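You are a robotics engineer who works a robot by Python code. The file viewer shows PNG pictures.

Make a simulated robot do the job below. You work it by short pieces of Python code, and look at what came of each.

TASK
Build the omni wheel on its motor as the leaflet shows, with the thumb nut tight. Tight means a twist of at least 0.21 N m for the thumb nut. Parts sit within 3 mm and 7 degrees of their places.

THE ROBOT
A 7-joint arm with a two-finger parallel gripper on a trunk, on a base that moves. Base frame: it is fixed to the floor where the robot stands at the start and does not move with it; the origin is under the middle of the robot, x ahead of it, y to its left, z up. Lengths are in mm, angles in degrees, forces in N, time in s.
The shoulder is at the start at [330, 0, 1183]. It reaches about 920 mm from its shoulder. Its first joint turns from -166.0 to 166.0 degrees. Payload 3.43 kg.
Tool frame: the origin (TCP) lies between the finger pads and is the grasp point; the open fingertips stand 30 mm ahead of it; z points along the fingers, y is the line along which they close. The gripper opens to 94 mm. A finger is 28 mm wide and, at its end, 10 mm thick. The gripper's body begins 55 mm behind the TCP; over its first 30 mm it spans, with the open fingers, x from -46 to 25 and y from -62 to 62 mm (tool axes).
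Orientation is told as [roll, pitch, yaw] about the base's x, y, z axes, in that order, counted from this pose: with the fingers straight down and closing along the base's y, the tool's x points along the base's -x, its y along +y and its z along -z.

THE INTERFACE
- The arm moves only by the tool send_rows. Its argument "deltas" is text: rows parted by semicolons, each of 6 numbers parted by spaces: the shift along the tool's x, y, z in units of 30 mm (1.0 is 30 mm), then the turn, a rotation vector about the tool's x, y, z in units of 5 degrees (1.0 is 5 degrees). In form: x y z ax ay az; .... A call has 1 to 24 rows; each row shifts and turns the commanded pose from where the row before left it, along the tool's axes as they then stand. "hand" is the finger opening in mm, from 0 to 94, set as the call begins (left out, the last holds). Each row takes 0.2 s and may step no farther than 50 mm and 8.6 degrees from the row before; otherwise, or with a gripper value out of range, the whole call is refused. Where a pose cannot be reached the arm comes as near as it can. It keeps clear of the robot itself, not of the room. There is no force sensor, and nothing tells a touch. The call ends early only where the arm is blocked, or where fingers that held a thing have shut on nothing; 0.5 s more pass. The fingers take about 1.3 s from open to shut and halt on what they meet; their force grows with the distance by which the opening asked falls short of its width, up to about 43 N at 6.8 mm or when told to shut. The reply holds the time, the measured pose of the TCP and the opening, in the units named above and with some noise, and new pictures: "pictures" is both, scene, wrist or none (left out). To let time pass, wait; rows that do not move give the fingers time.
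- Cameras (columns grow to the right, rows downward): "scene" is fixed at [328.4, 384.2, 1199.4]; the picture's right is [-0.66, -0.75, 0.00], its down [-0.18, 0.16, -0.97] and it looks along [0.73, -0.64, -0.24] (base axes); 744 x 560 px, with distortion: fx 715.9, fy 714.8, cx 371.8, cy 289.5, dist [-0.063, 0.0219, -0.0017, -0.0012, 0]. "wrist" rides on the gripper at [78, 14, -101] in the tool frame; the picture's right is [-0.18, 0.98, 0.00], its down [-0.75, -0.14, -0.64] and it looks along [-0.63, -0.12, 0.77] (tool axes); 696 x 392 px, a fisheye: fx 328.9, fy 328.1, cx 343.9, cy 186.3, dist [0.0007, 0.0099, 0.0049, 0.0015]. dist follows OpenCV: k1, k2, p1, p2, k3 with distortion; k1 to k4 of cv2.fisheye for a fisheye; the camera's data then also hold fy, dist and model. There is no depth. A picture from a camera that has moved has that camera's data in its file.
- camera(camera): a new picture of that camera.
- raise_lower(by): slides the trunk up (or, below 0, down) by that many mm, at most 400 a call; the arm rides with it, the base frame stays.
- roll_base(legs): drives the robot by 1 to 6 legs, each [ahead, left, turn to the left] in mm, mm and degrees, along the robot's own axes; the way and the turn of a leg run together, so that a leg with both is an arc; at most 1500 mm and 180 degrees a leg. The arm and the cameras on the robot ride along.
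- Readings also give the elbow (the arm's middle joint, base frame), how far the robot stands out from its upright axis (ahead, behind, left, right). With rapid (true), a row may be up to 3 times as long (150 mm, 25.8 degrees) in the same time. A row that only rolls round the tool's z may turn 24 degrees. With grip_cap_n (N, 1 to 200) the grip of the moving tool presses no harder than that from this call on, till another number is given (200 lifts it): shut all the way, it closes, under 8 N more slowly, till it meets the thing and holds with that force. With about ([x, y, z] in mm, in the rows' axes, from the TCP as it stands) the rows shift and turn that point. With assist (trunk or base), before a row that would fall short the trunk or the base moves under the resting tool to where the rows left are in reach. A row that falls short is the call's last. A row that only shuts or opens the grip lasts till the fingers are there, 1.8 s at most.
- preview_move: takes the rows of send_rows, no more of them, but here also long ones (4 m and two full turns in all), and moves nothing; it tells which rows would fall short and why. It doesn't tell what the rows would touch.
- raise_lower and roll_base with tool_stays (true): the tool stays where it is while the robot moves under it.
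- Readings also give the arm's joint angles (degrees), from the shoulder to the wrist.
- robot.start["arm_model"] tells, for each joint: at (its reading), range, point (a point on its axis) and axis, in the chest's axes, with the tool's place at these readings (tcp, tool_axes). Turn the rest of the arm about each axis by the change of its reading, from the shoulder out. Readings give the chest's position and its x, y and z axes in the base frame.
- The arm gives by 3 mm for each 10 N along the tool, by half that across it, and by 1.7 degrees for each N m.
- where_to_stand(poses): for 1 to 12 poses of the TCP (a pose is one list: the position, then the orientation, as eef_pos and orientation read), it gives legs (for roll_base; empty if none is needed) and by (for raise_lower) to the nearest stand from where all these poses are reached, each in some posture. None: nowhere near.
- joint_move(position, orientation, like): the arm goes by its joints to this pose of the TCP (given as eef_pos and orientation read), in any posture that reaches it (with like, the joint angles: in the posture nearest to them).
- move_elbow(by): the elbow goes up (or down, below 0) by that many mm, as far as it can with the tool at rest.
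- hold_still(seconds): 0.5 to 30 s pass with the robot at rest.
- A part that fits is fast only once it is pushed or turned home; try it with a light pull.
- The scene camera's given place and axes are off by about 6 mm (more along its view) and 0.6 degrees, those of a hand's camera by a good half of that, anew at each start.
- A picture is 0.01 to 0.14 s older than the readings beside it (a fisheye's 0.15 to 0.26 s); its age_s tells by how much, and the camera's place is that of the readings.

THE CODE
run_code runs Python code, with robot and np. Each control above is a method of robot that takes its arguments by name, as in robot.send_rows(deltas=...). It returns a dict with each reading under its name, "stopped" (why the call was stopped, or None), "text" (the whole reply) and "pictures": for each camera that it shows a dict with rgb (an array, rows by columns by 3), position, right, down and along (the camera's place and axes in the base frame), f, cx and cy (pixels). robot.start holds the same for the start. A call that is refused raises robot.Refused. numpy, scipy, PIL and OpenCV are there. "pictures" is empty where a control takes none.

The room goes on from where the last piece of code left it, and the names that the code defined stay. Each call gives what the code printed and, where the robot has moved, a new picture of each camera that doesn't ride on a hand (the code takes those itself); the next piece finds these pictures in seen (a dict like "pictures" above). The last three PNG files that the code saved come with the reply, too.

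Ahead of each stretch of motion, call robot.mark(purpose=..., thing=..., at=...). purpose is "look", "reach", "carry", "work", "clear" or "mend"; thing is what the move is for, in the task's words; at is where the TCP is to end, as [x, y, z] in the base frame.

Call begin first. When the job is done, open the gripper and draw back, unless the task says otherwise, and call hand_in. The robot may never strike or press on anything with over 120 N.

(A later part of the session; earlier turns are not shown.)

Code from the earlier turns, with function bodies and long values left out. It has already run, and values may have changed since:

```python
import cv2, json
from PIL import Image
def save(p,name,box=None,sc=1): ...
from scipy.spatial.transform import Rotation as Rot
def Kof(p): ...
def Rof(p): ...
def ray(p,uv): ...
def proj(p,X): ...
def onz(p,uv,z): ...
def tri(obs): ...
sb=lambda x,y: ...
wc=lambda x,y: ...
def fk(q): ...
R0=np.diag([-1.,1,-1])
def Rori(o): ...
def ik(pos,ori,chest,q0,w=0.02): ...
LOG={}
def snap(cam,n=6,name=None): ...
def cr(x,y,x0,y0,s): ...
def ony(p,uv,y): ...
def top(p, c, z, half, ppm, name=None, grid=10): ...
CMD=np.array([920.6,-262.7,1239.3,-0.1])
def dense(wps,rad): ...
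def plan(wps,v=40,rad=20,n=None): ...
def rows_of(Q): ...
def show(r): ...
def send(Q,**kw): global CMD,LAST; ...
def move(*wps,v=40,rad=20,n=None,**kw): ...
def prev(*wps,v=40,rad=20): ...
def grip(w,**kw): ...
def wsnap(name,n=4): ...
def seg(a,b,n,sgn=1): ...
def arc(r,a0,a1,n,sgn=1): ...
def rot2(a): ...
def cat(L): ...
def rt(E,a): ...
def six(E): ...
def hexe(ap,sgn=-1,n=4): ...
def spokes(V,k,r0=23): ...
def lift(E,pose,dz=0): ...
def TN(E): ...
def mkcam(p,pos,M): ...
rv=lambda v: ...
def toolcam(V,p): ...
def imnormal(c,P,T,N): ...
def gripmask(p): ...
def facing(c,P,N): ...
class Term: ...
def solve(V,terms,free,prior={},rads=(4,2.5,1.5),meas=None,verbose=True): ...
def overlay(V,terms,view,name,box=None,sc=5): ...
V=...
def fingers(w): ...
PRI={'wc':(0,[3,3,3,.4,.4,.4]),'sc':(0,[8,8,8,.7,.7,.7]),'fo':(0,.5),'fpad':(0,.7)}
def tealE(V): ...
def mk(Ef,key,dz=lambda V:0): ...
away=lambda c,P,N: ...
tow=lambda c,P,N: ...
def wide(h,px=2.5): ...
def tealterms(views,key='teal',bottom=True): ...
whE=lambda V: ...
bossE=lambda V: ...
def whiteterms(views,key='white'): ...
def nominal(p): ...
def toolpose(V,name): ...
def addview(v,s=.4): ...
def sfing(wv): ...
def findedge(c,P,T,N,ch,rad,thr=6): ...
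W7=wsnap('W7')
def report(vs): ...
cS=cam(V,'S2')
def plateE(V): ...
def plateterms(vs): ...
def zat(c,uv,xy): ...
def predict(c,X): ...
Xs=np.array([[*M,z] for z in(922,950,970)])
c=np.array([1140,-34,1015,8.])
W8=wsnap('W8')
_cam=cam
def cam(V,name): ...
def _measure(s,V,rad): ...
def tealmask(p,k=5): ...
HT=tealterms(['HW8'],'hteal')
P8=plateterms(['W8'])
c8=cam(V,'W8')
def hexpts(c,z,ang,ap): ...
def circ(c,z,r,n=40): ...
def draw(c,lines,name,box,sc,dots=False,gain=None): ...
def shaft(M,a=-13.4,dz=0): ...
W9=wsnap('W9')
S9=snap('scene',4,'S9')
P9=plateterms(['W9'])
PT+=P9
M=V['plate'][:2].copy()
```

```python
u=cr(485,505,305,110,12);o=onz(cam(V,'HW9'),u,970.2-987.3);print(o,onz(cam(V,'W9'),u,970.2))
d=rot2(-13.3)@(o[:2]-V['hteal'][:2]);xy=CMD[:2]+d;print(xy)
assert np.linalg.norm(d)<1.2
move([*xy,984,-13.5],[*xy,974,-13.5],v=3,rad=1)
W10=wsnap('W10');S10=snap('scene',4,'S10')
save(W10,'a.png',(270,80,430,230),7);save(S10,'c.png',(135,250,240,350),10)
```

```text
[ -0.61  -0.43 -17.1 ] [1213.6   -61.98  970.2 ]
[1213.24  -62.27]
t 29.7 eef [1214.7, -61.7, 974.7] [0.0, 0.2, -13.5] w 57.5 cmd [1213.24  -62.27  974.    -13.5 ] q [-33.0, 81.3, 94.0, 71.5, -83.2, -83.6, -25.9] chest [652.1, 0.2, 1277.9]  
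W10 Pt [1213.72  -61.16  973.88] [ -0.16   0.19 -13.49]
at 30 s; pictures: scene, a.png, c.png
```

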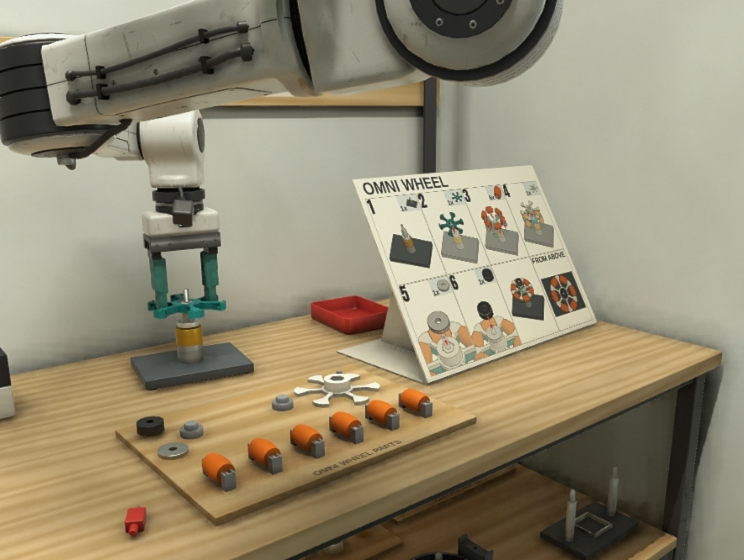

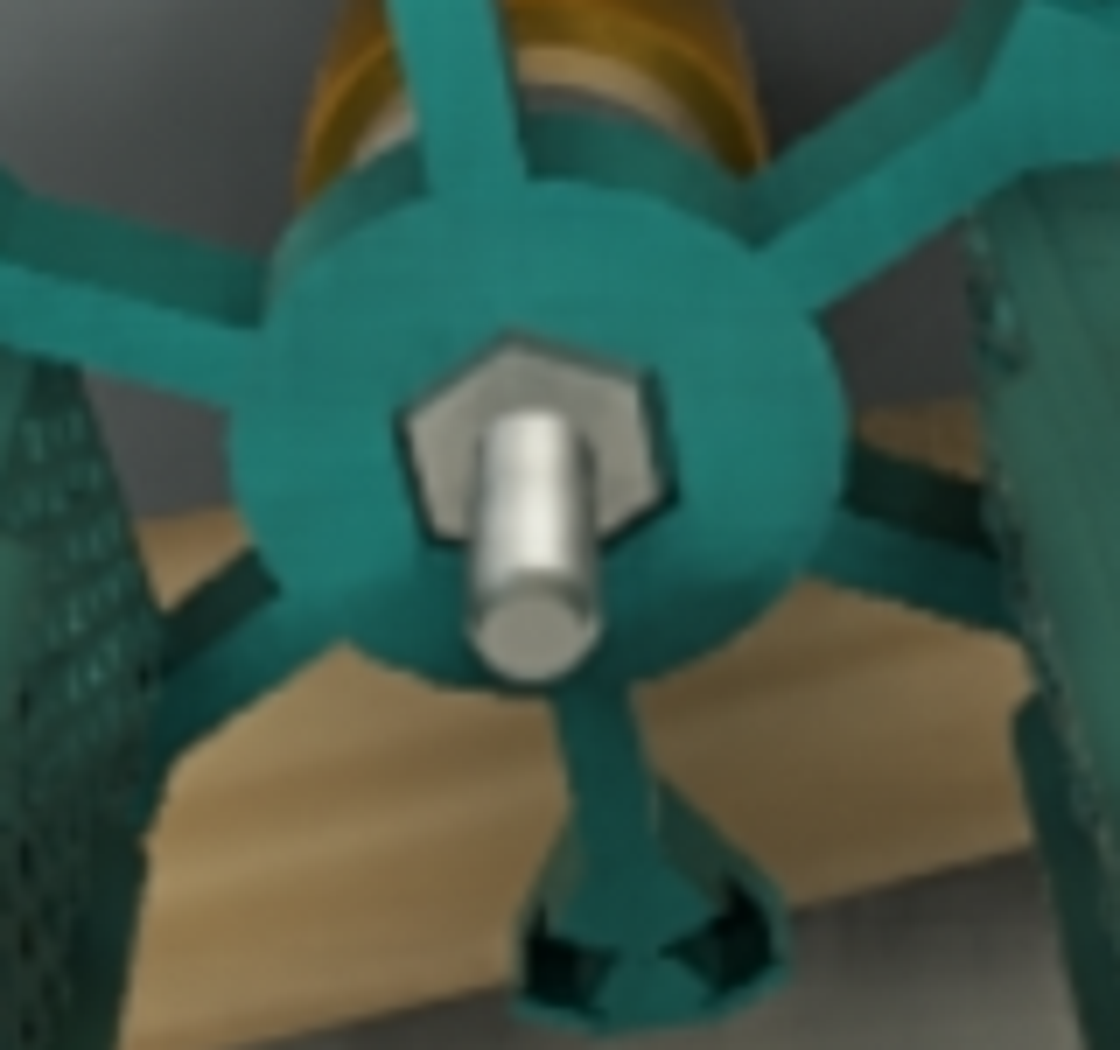

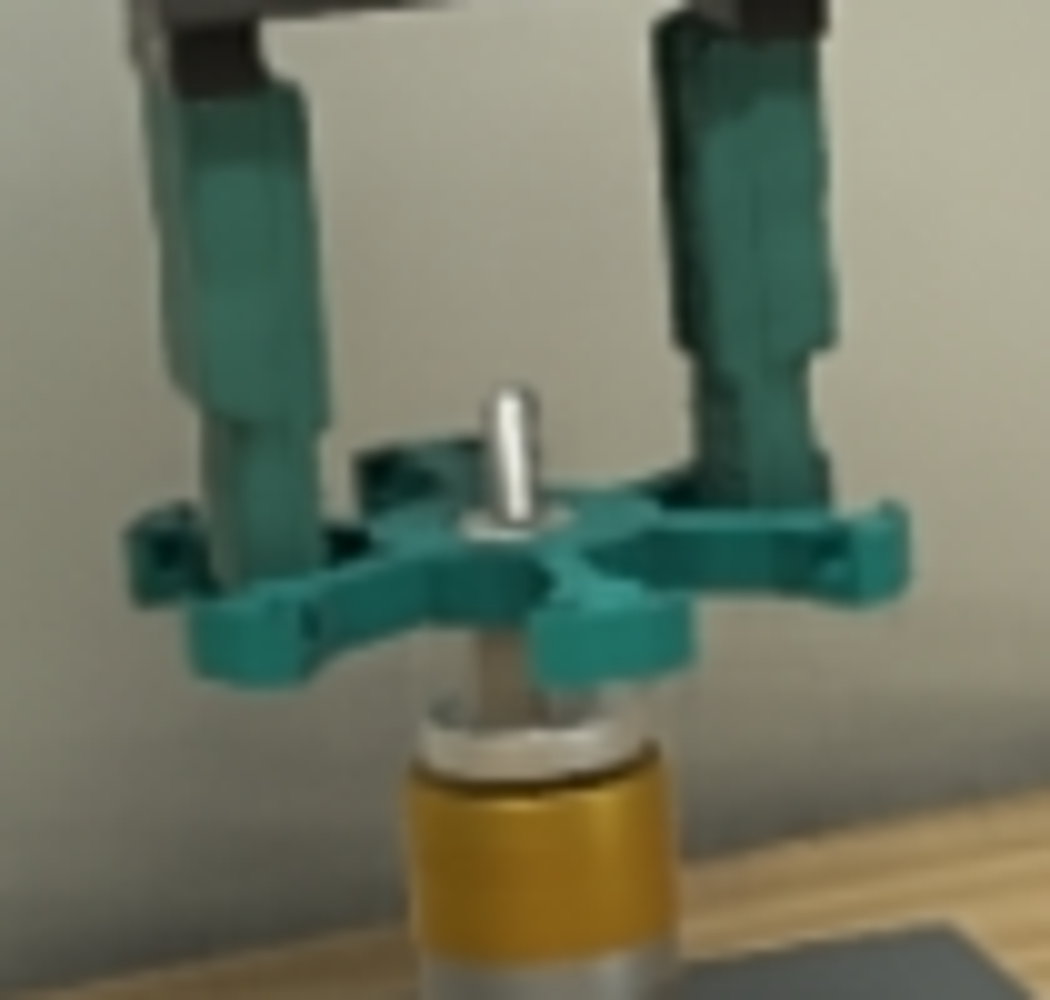

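```python
move([1213.2,-62.4,953.3,-13.5],v=5)
W11=wsnap('W11');S11=snap('scene',4,'S11')
save(W11,'a.png',(270,80,430,250),7);save(S11,'c.png',(135,260,240,360),10)
H11=tealterms(['HW11'],'hteal');solve(V,H11,['hteal'],rads=(2,1.2))
```

```text
t 33.6 eef [1213.5, -62.5, 957.2] [-0.2, 0.0, -13.4] w 57.5 cmd [1213.2  -62.4  953.3  -13.5] q [-32.8, 79.7, 94.5, 70.8, -81.8, -82.3, -25.5] chest [651.9, 0.1, 1278.1]  
W11 Pt [1213.08  -60.89  955.57] [ -0.23  -0.01 -13.51]
hteal [  0.11   0.09 -23.39  -0.4   -0.95   0.08] +- [0.11 0.05 0.18 0.13 0.32 0.17]
{'HW11': (102, 0.3)}
at 34 s; pictures: scene, a.png, c.png
```

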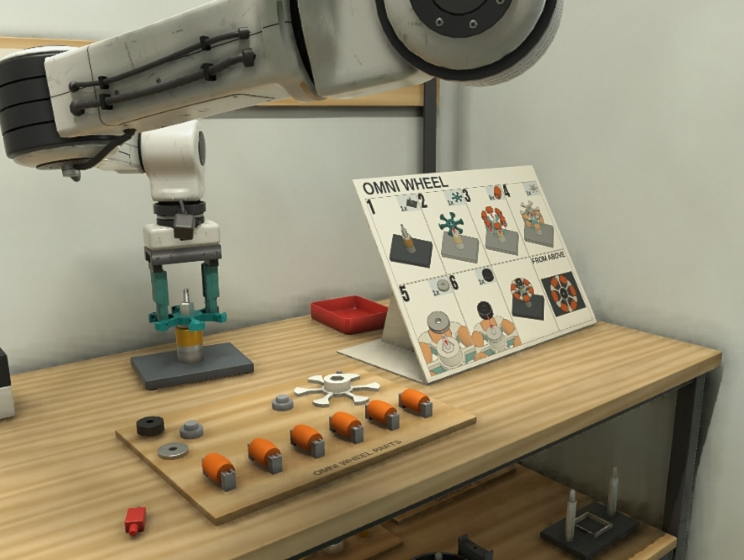

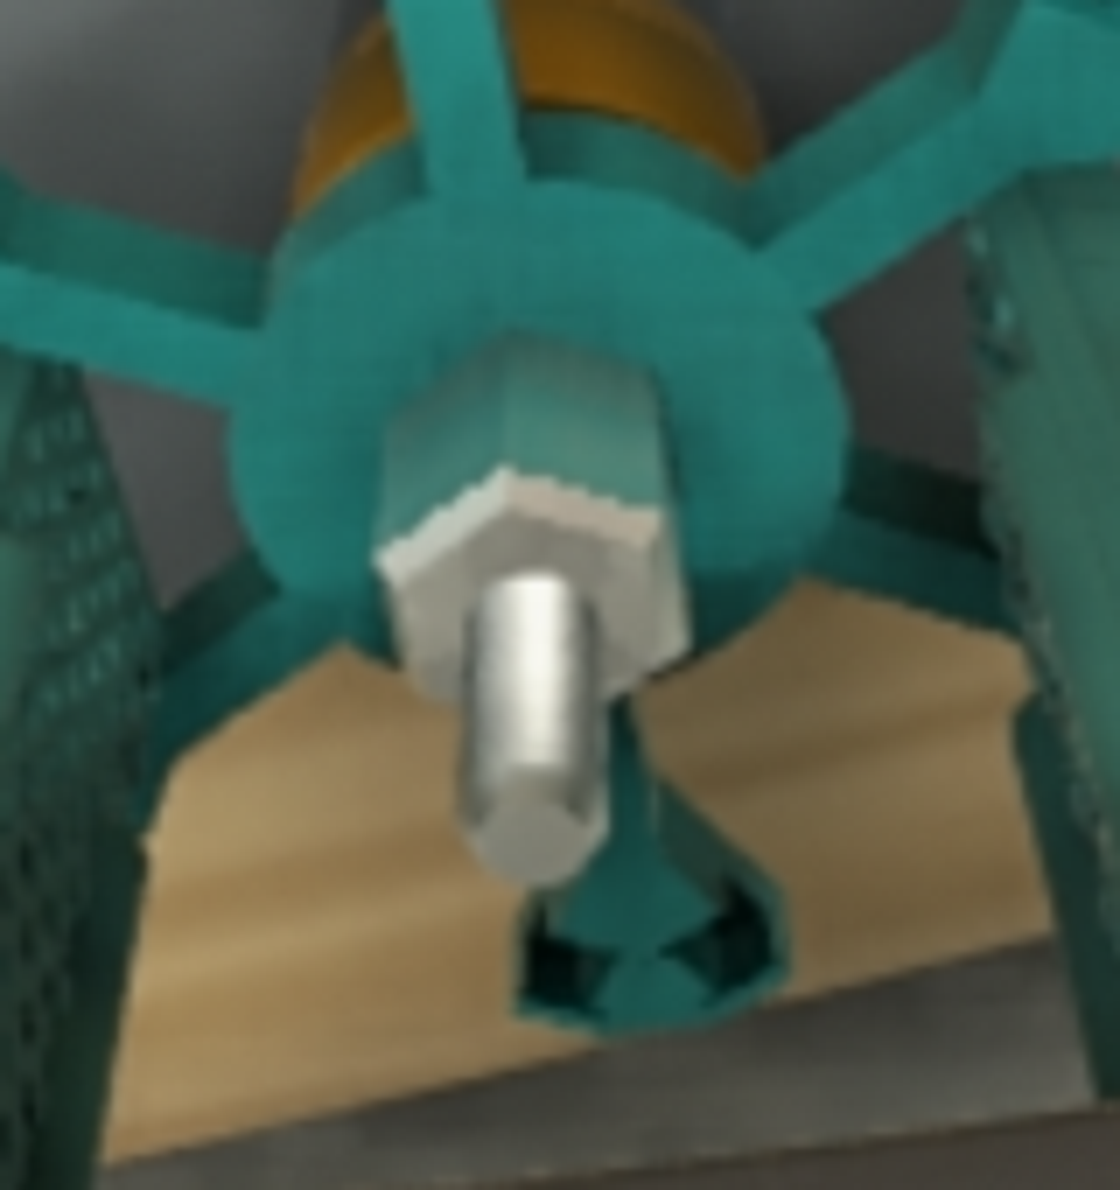

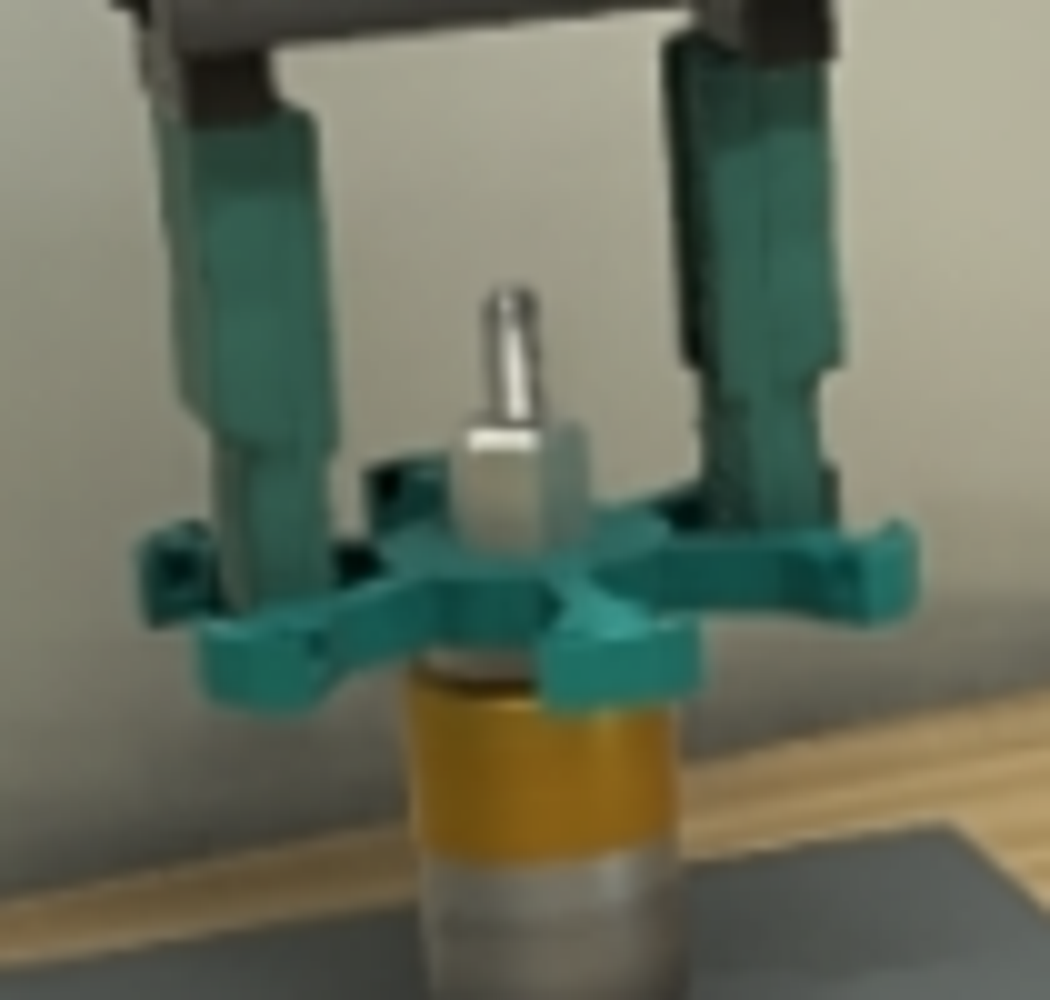

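```python
V['hteal']=np.array([0,0.08,-23.15,0,0,0.])
top(cam(V,'HW8'),(35,0),-23.15,42,16,'a.png',5)
top(cam(V,'W5'),(887,80),875,35,16,'b.png',5)
save(W7,'c.png',(280,10,470,130),8)
```

```text
at 34 s; pictures: a.png, b.png, c.png
```

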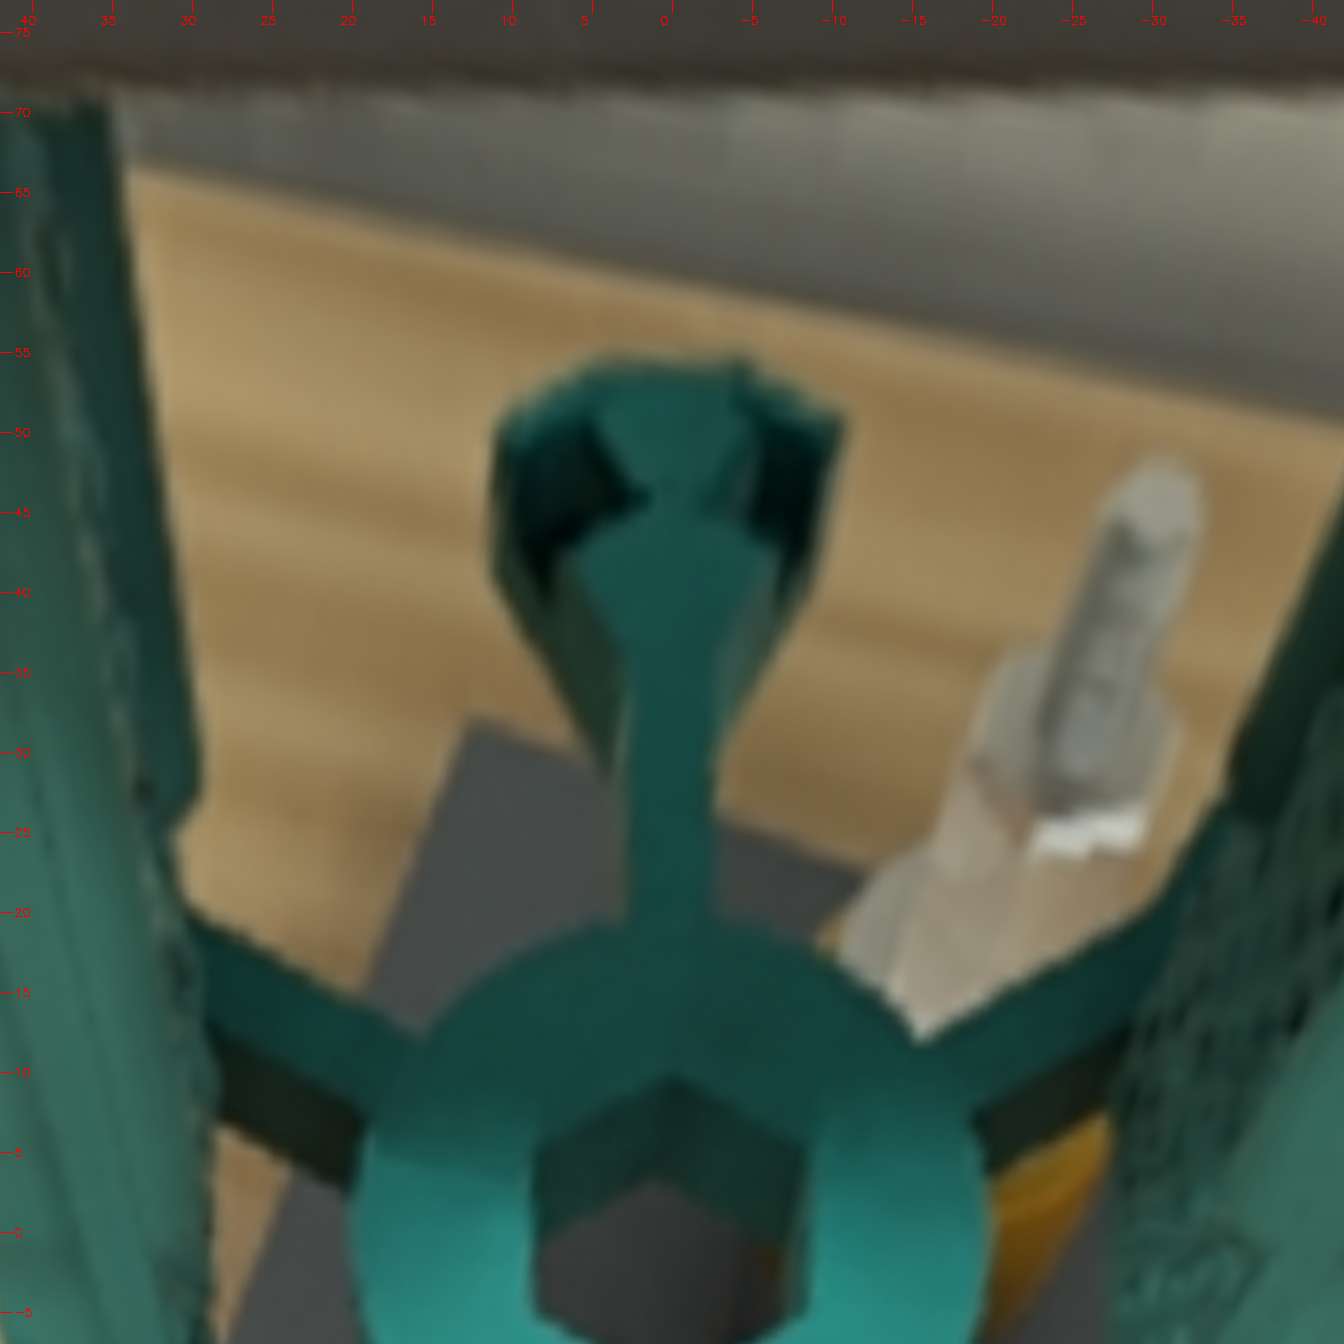

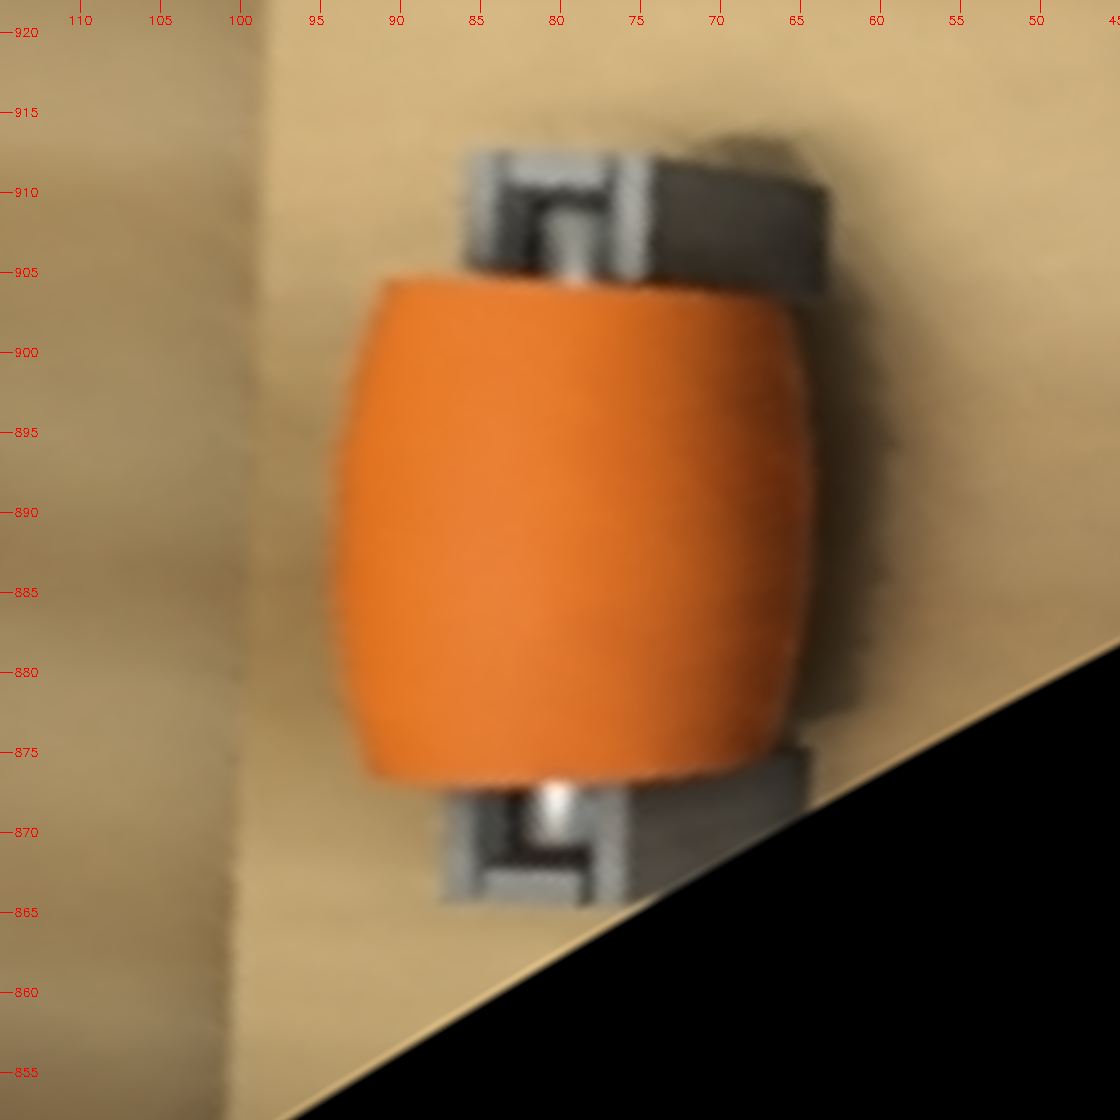

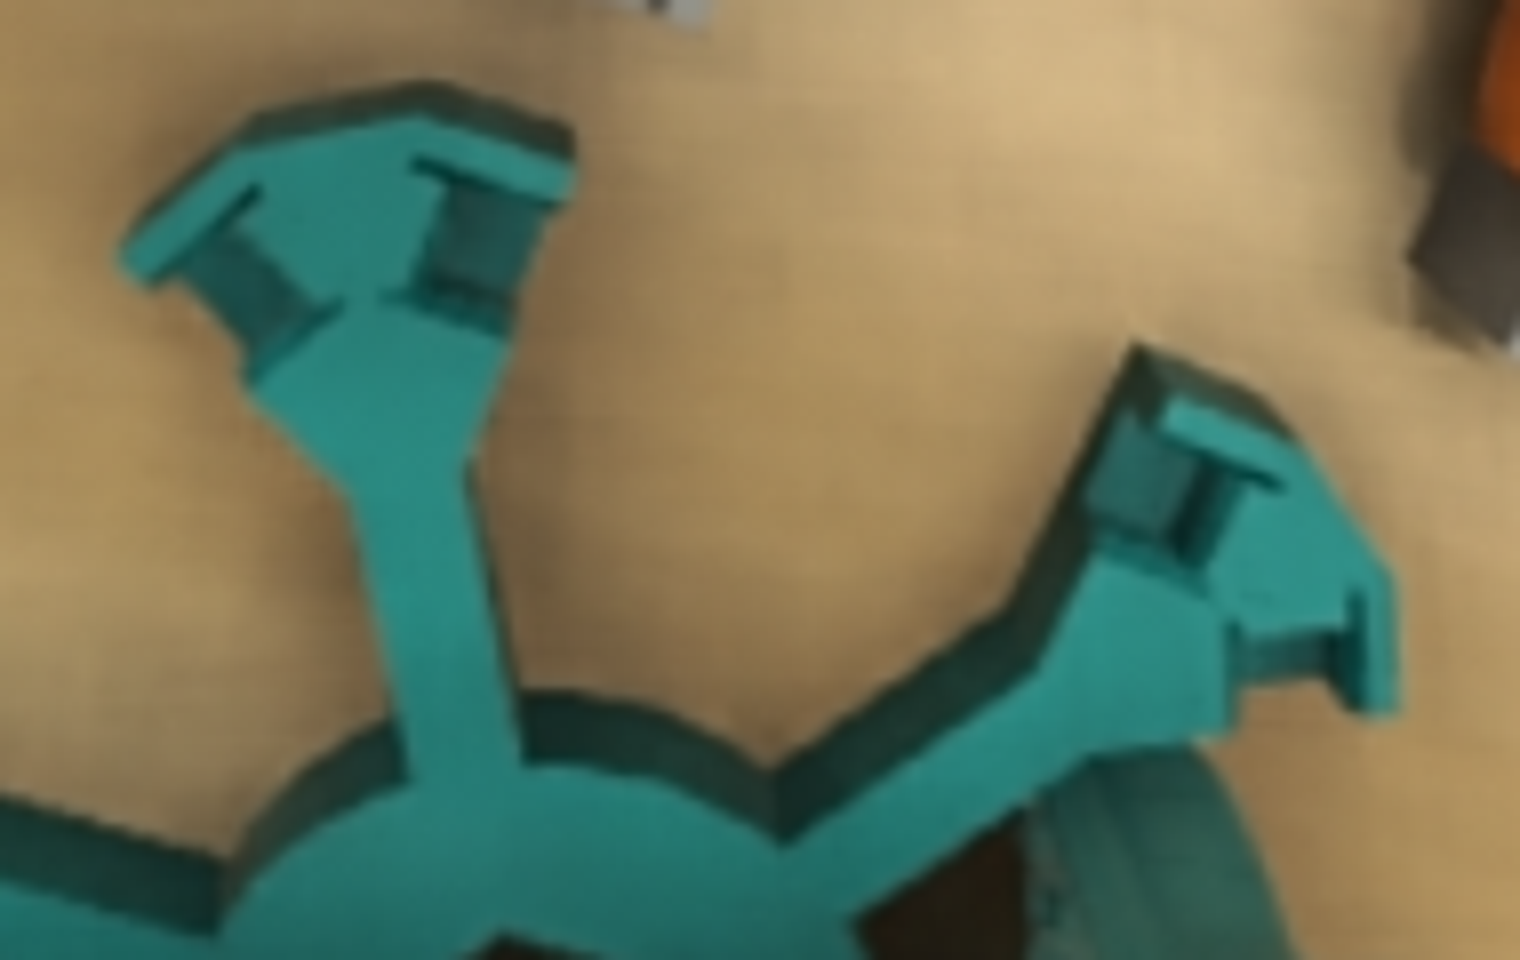

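```python
def inframe(c,pos,yaw):
    Rz=Rot.from_euler('z',yaw,degrees=True).as_matrix();return mkcam(c,Rz.T@(c['position']-np.array(pos)),Rz.T@Rof(c))
cp=inframe(cam(V,'HW7'),V['hteal'][:3],150);print(cp['position'])
top(cp,(38,0),0,27,24,'a.png',2)
V.update(rR=12.,rE=10.,rL=14.5)
def rollM(key):
  def mfor(view):
    def m(V):
        q=V[key];c=cam(V,view)['position'];C=q[:3];ya=np.radians(q[3]);pi=np.radians(q[4]) if len(q)>4 else 0
        a=np.array([np.cos(ya)*np.cos(pi),np.sin(ya)*np.cos(pi),np.sin(pi)]);L=V['rL'];k=(V['rR']-V['rE'])/L**2
        ca=(c-C)@a;e1=(c-C)-ca*a;D=np.linalg.norm(e1);e1=e1/D;e2=np.cross(a,e1)
        P=[];T=[];N=[]
        for s in np.linspace(-12.5,12.5,11):
            r=V['rR']-k*s*s;dr=-2*k*s;co=np.clip((r+dr*(ca-s))/D,-.99,.99)
            for sg in(-1,1):
                u=co*e1+sg*np.sqrt(1-co*co)*e2;p=C+s*a+r*u;n=u-dr*a
                t=np.cross(n,c-p);P.append(p);T.append(t/np.linalg.norm(t));N.append(n)
        for sg in(-1,1):
            for th in np.radians(np.linspace(-65,65,11)):
                u=np.cos(th)*e1+np.sin(th)*e2;P.append(C+sg*L*a+V['rE']*u);T.append(np.cross(a,u));N.append(sg*a)
        return np.array(P),np.array(T),np.array(N)
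    return m
  return mfor
def rollterms(key,views): return [Term(v,rollM(key)(v),(1,-.5,-.5),thr=10) for v in views]
cS=cam(V,'S2')
for i,uv in enumerate([(472,790),(657,727),(827,670),(984,617),(1127,569),(1260,522)]):
    V['r%d'%(i+1)]=np.r_[onz(cS,sb(*uv),873.5),-2.6];print(V['r%d'%(i+1)])
RT=rollterms('r1',['S2','W3','W4','W5','W6'])+rollterms('r2',['S2','W3','W5','W6'])
solve(V,RT,['r1','r2'],rads=(4,3),verbose=False);solve(V,RT,['r1','r2','rR','rE','rL'],rads=(2,1.2))
overlay(V,RT,'W6','b.png');overlay(V,RT,'S2','c.png')
```

```text
[ 75.53  27.63 124.53]
[888.02  80.51 873.5   -2.6 ]
[886.36  28.58 873.5   -2.6 ]
[884.14 -22.96 873.5   -2.6 ]
[881.96 -74.62 873.5   -2.6 ]
[ 879.56 -125.3   873.5    -2.6 ]
[ 878.32 -177.3   873.5    -2.6 ]
r1 [888.97  80.12 872.9   -1.69] +- [0.04 0.07 0.09 0.3 ]
r2 [887.3   28.35 872.88  -1.79] +- [0.06 0.08 0.13 0.4 ]
rR 11.8 +- 0.04
rE 9.58 +- 0.08
rL 14.97 +- 0.04
{'S2': (81, 0.45), 'W3': (64, 0.29), 'W4': (30, 0.11), 'W5': (62, 0.17), 'W6': (68, 0.21)}
at 34 s; pictures: a.png, b.png, c.png
```

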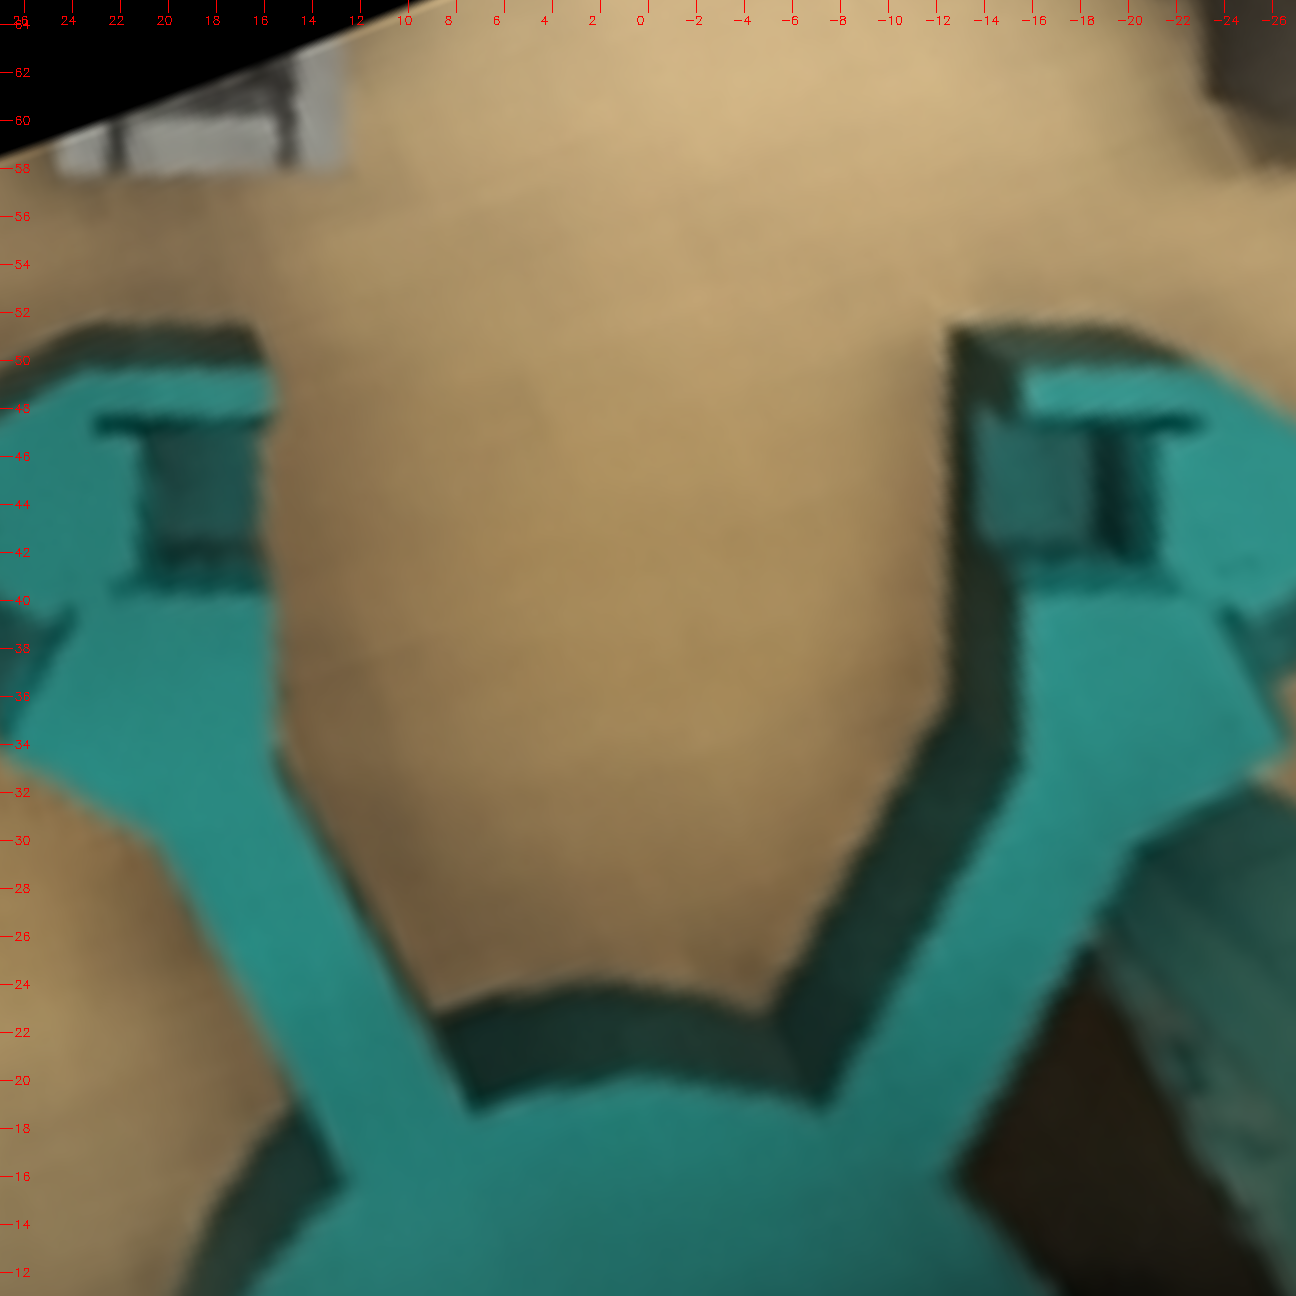

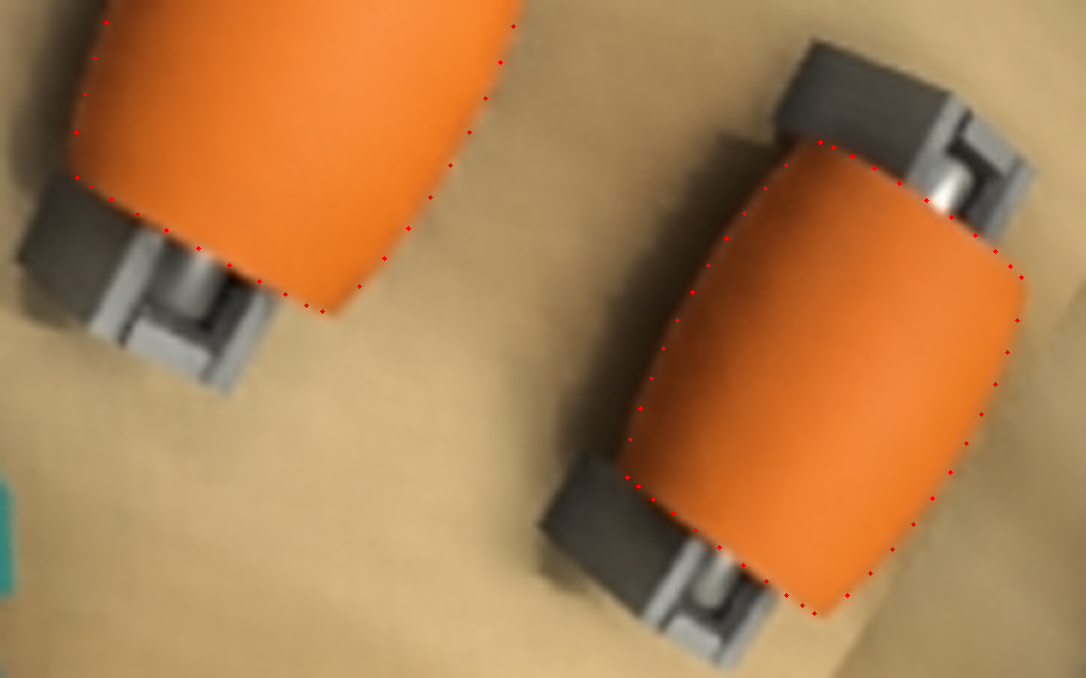

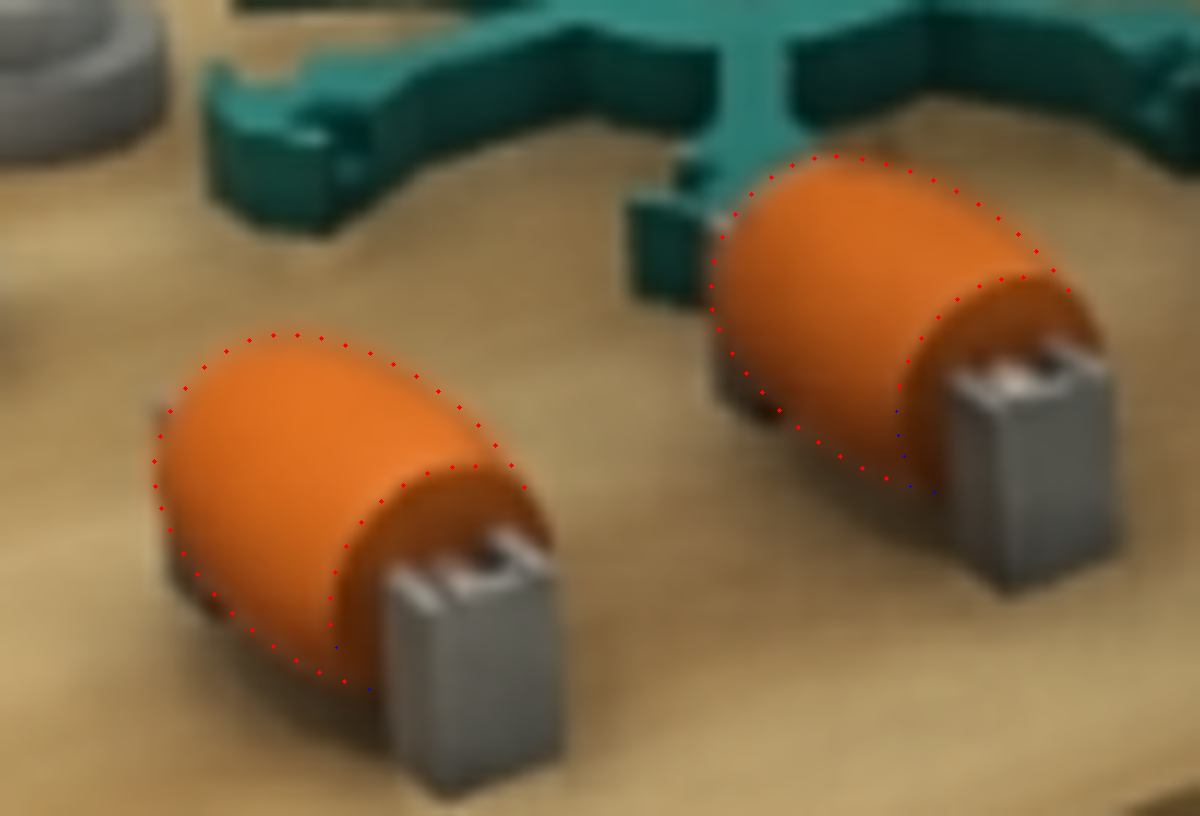

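```python
robot.mark(purpose='clear',thing='teal wheel hub',at=[1213.2,-62.4,985])
grip(68)
W12=wsnap('W12');S12=snap('scene',4,'S12')
g=np.array([888.7,79.8,900.6,-2.2])
robot.mark(purpose='reach',thing='roller 1',at=list(g[:3]))
Q=plan([[1213.2,-62.4,1003,-13.5],[g[0],g[1],955,g[3]],g],v=36,rad=[22,28]);print(Q)
k=int(np.argmax(Q[:,0]<905));print(k)
print(robot.preview_move(deltas='; '.join(rows_of(Q)))['text'])
V['hub']=np.array([1213.4,-62.2,933.2,-13.4,0,0]);solve(V,tealterms(['S12'],'hub'),['hub'],{'hub':(V['hub'].copy(),[.5,.5,2,1,1,1])},rads=(1.5,1.2))
save(W12,'a.png',(200,10,520,270),4)
```

```text
t 35.5 eef [1213.6, -61.5, 953.8] [-0.1, 0.0, -13.4] w 67.4 cmd [1213.2  -62.4  953.3  -13.5] q [-32.7, 79.5, 94.6, 70.7, -81.6, -82.2, -25.5] chest [652.1, 0.2, 1277.9]  
W12 Pt [1212.45  -62.77  953.13] [ -0.17   0.01 -13.54]
[[1213.2   -62.4   953.3   -13.5 ]
 [1213.2   -62.4   964.5   -13.5 ]
 [1212.34  -62.02  986.78  -13.47]
 [1185.56  -50.29  998.28  -12.54]
 [1155.02  -36.91  994.39  -11.47]
 [1124.54  -23.55  989.88  -10.41]
 [1094.05  -10.19  985.38   -9.35]
 [1063.57    3.17  980.87   -8.29]
 [1033.09   16.53  976.36   -7.23]
 [1002.6    29.89  971.85   -6.17]
 [ 972.12   43.25  967.34   -5.1 ]
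 [ 941.63   56.6   962.83   -4.04]
 [ 911.69   69.73  955.46   -3.  ]
 [ 889.48   79.46  934.11   -2.23]
 [ 888.7    79.8   911.8    -2.2 ]
 [ 888.7    79.8   900.6    -2.2 ]]
13
every row is in reach
hub [1213.71  -61.64  933.57  -14.26   -0.11   -0.14] +- [0.46 0.31 0.17 0.58 0.27 0.21]
{'S12': (107, 0.31)}
at 36 s; pictures: scene, a.png
```

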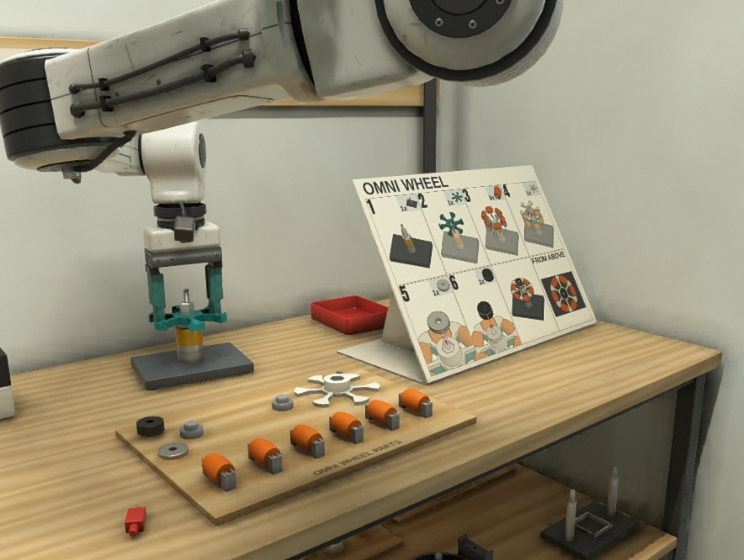

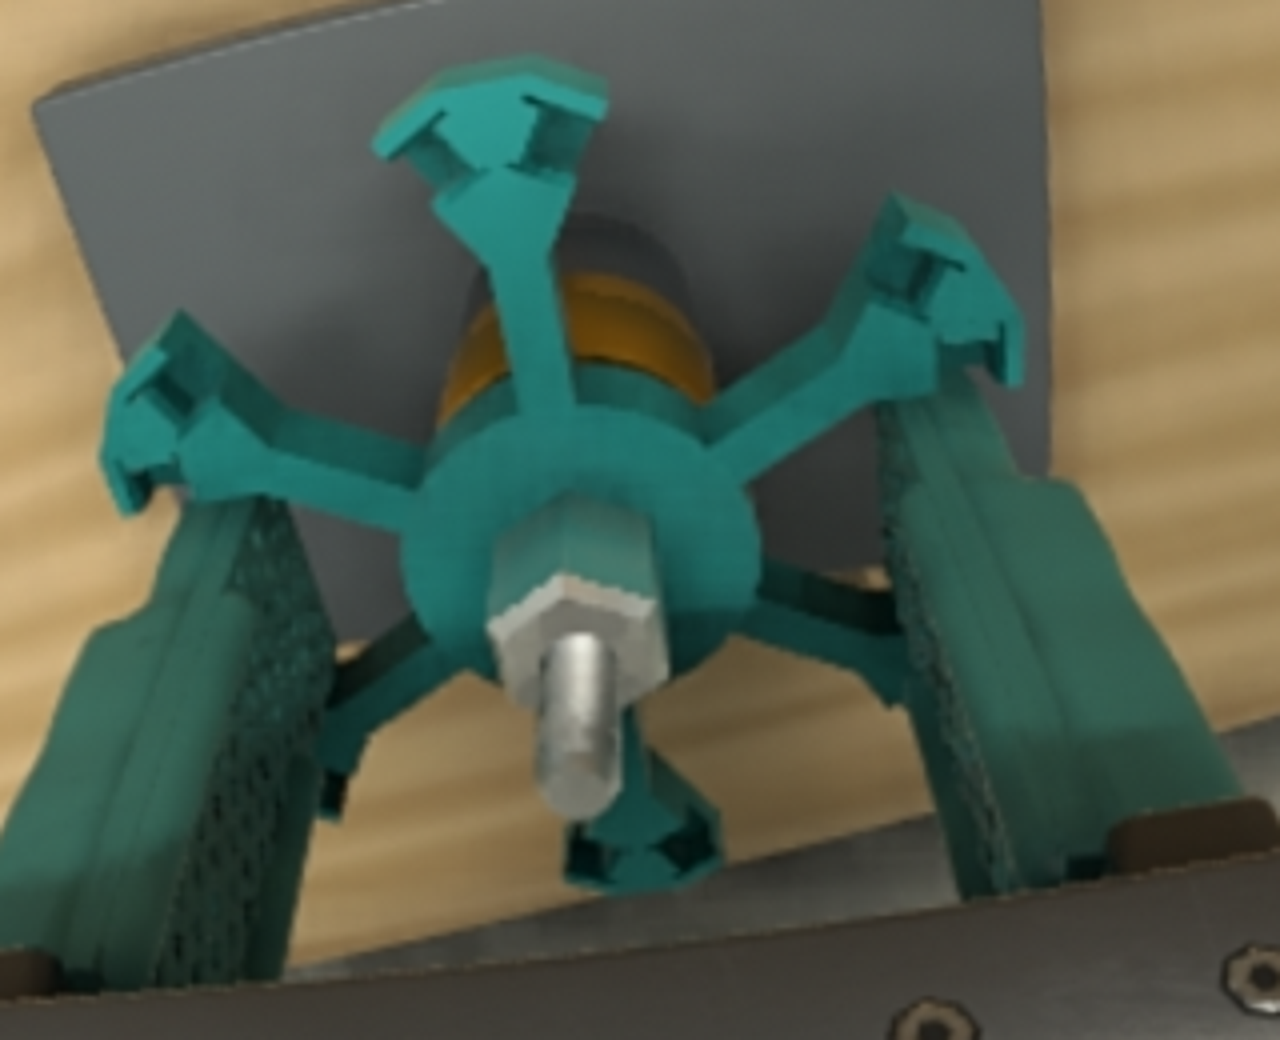

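```python
robot.mark(purpose='clear',thing='teal wheel hub',at=[1180,-48,1003])
move([1213.2,-62.4,1000,-13.5],[1180,-48,1003,-12.3],v=25,rad=15)
W13=wsnap('W13');S13=snap('scene',4,'S13')
robot.mark(purpose='reach',thing='roller 1',at=list(g[:3]))
move([g[0],g[1],965,g[3]],g,v=32,rad=28,hand=37)
W14=wsnap('W14');S14=snap('scene',4,'S14')
save(W13,'a.png',(200,10,520,270),4);save(W14,'b.png',None,2)
V['hr']=np.array([0,0,-28,0,0.]);T=rollterms('hr',['HW14']);solve(V,T,['hr'],{'hr':([0,0,-28,0,0],[5,5,5,3,.3])},rads=(3,2,1.2));overlay(V,T,'HW14','c.png')
```

```text
t 37.0 eef [1179.8, -47.5, 1004.0] [0.2, 0.0, -12.4] w 67.4 cmd [1180.   -48.  1003.   -12.3] q [-38.5, 83.4, 93.1, 81.9, -83.8, -86.2, -31.6] chest [651.4, -1.7, 1280.1]  
W13 Pt [1181.56  -46.45 1003.94] [  0.17   0.16 -12.37]
t 40.2 eef [888.4, 79.1, 900.5] [0.1, 0.2, -2.4] w 37.6 cmd [888.7  79.8 900.6  -2.2] q [-84.1, 77.8, 116.8, 131.4, -62.8, -79.1, -50.6] chest [651.3, -1.6, 1279.6]  
W14 Pt [889.2   79.45 900.09] [ 0.05  0.22 -2.27]
hr [  0.23   1.14 -30.12   0.03   0.13] +- [0.42 0.18 0.66 0.68 0.28]
{'HW14': (22, 0.24)}
at 40 s; pictures: scene, a.png, b.png, c.png
```

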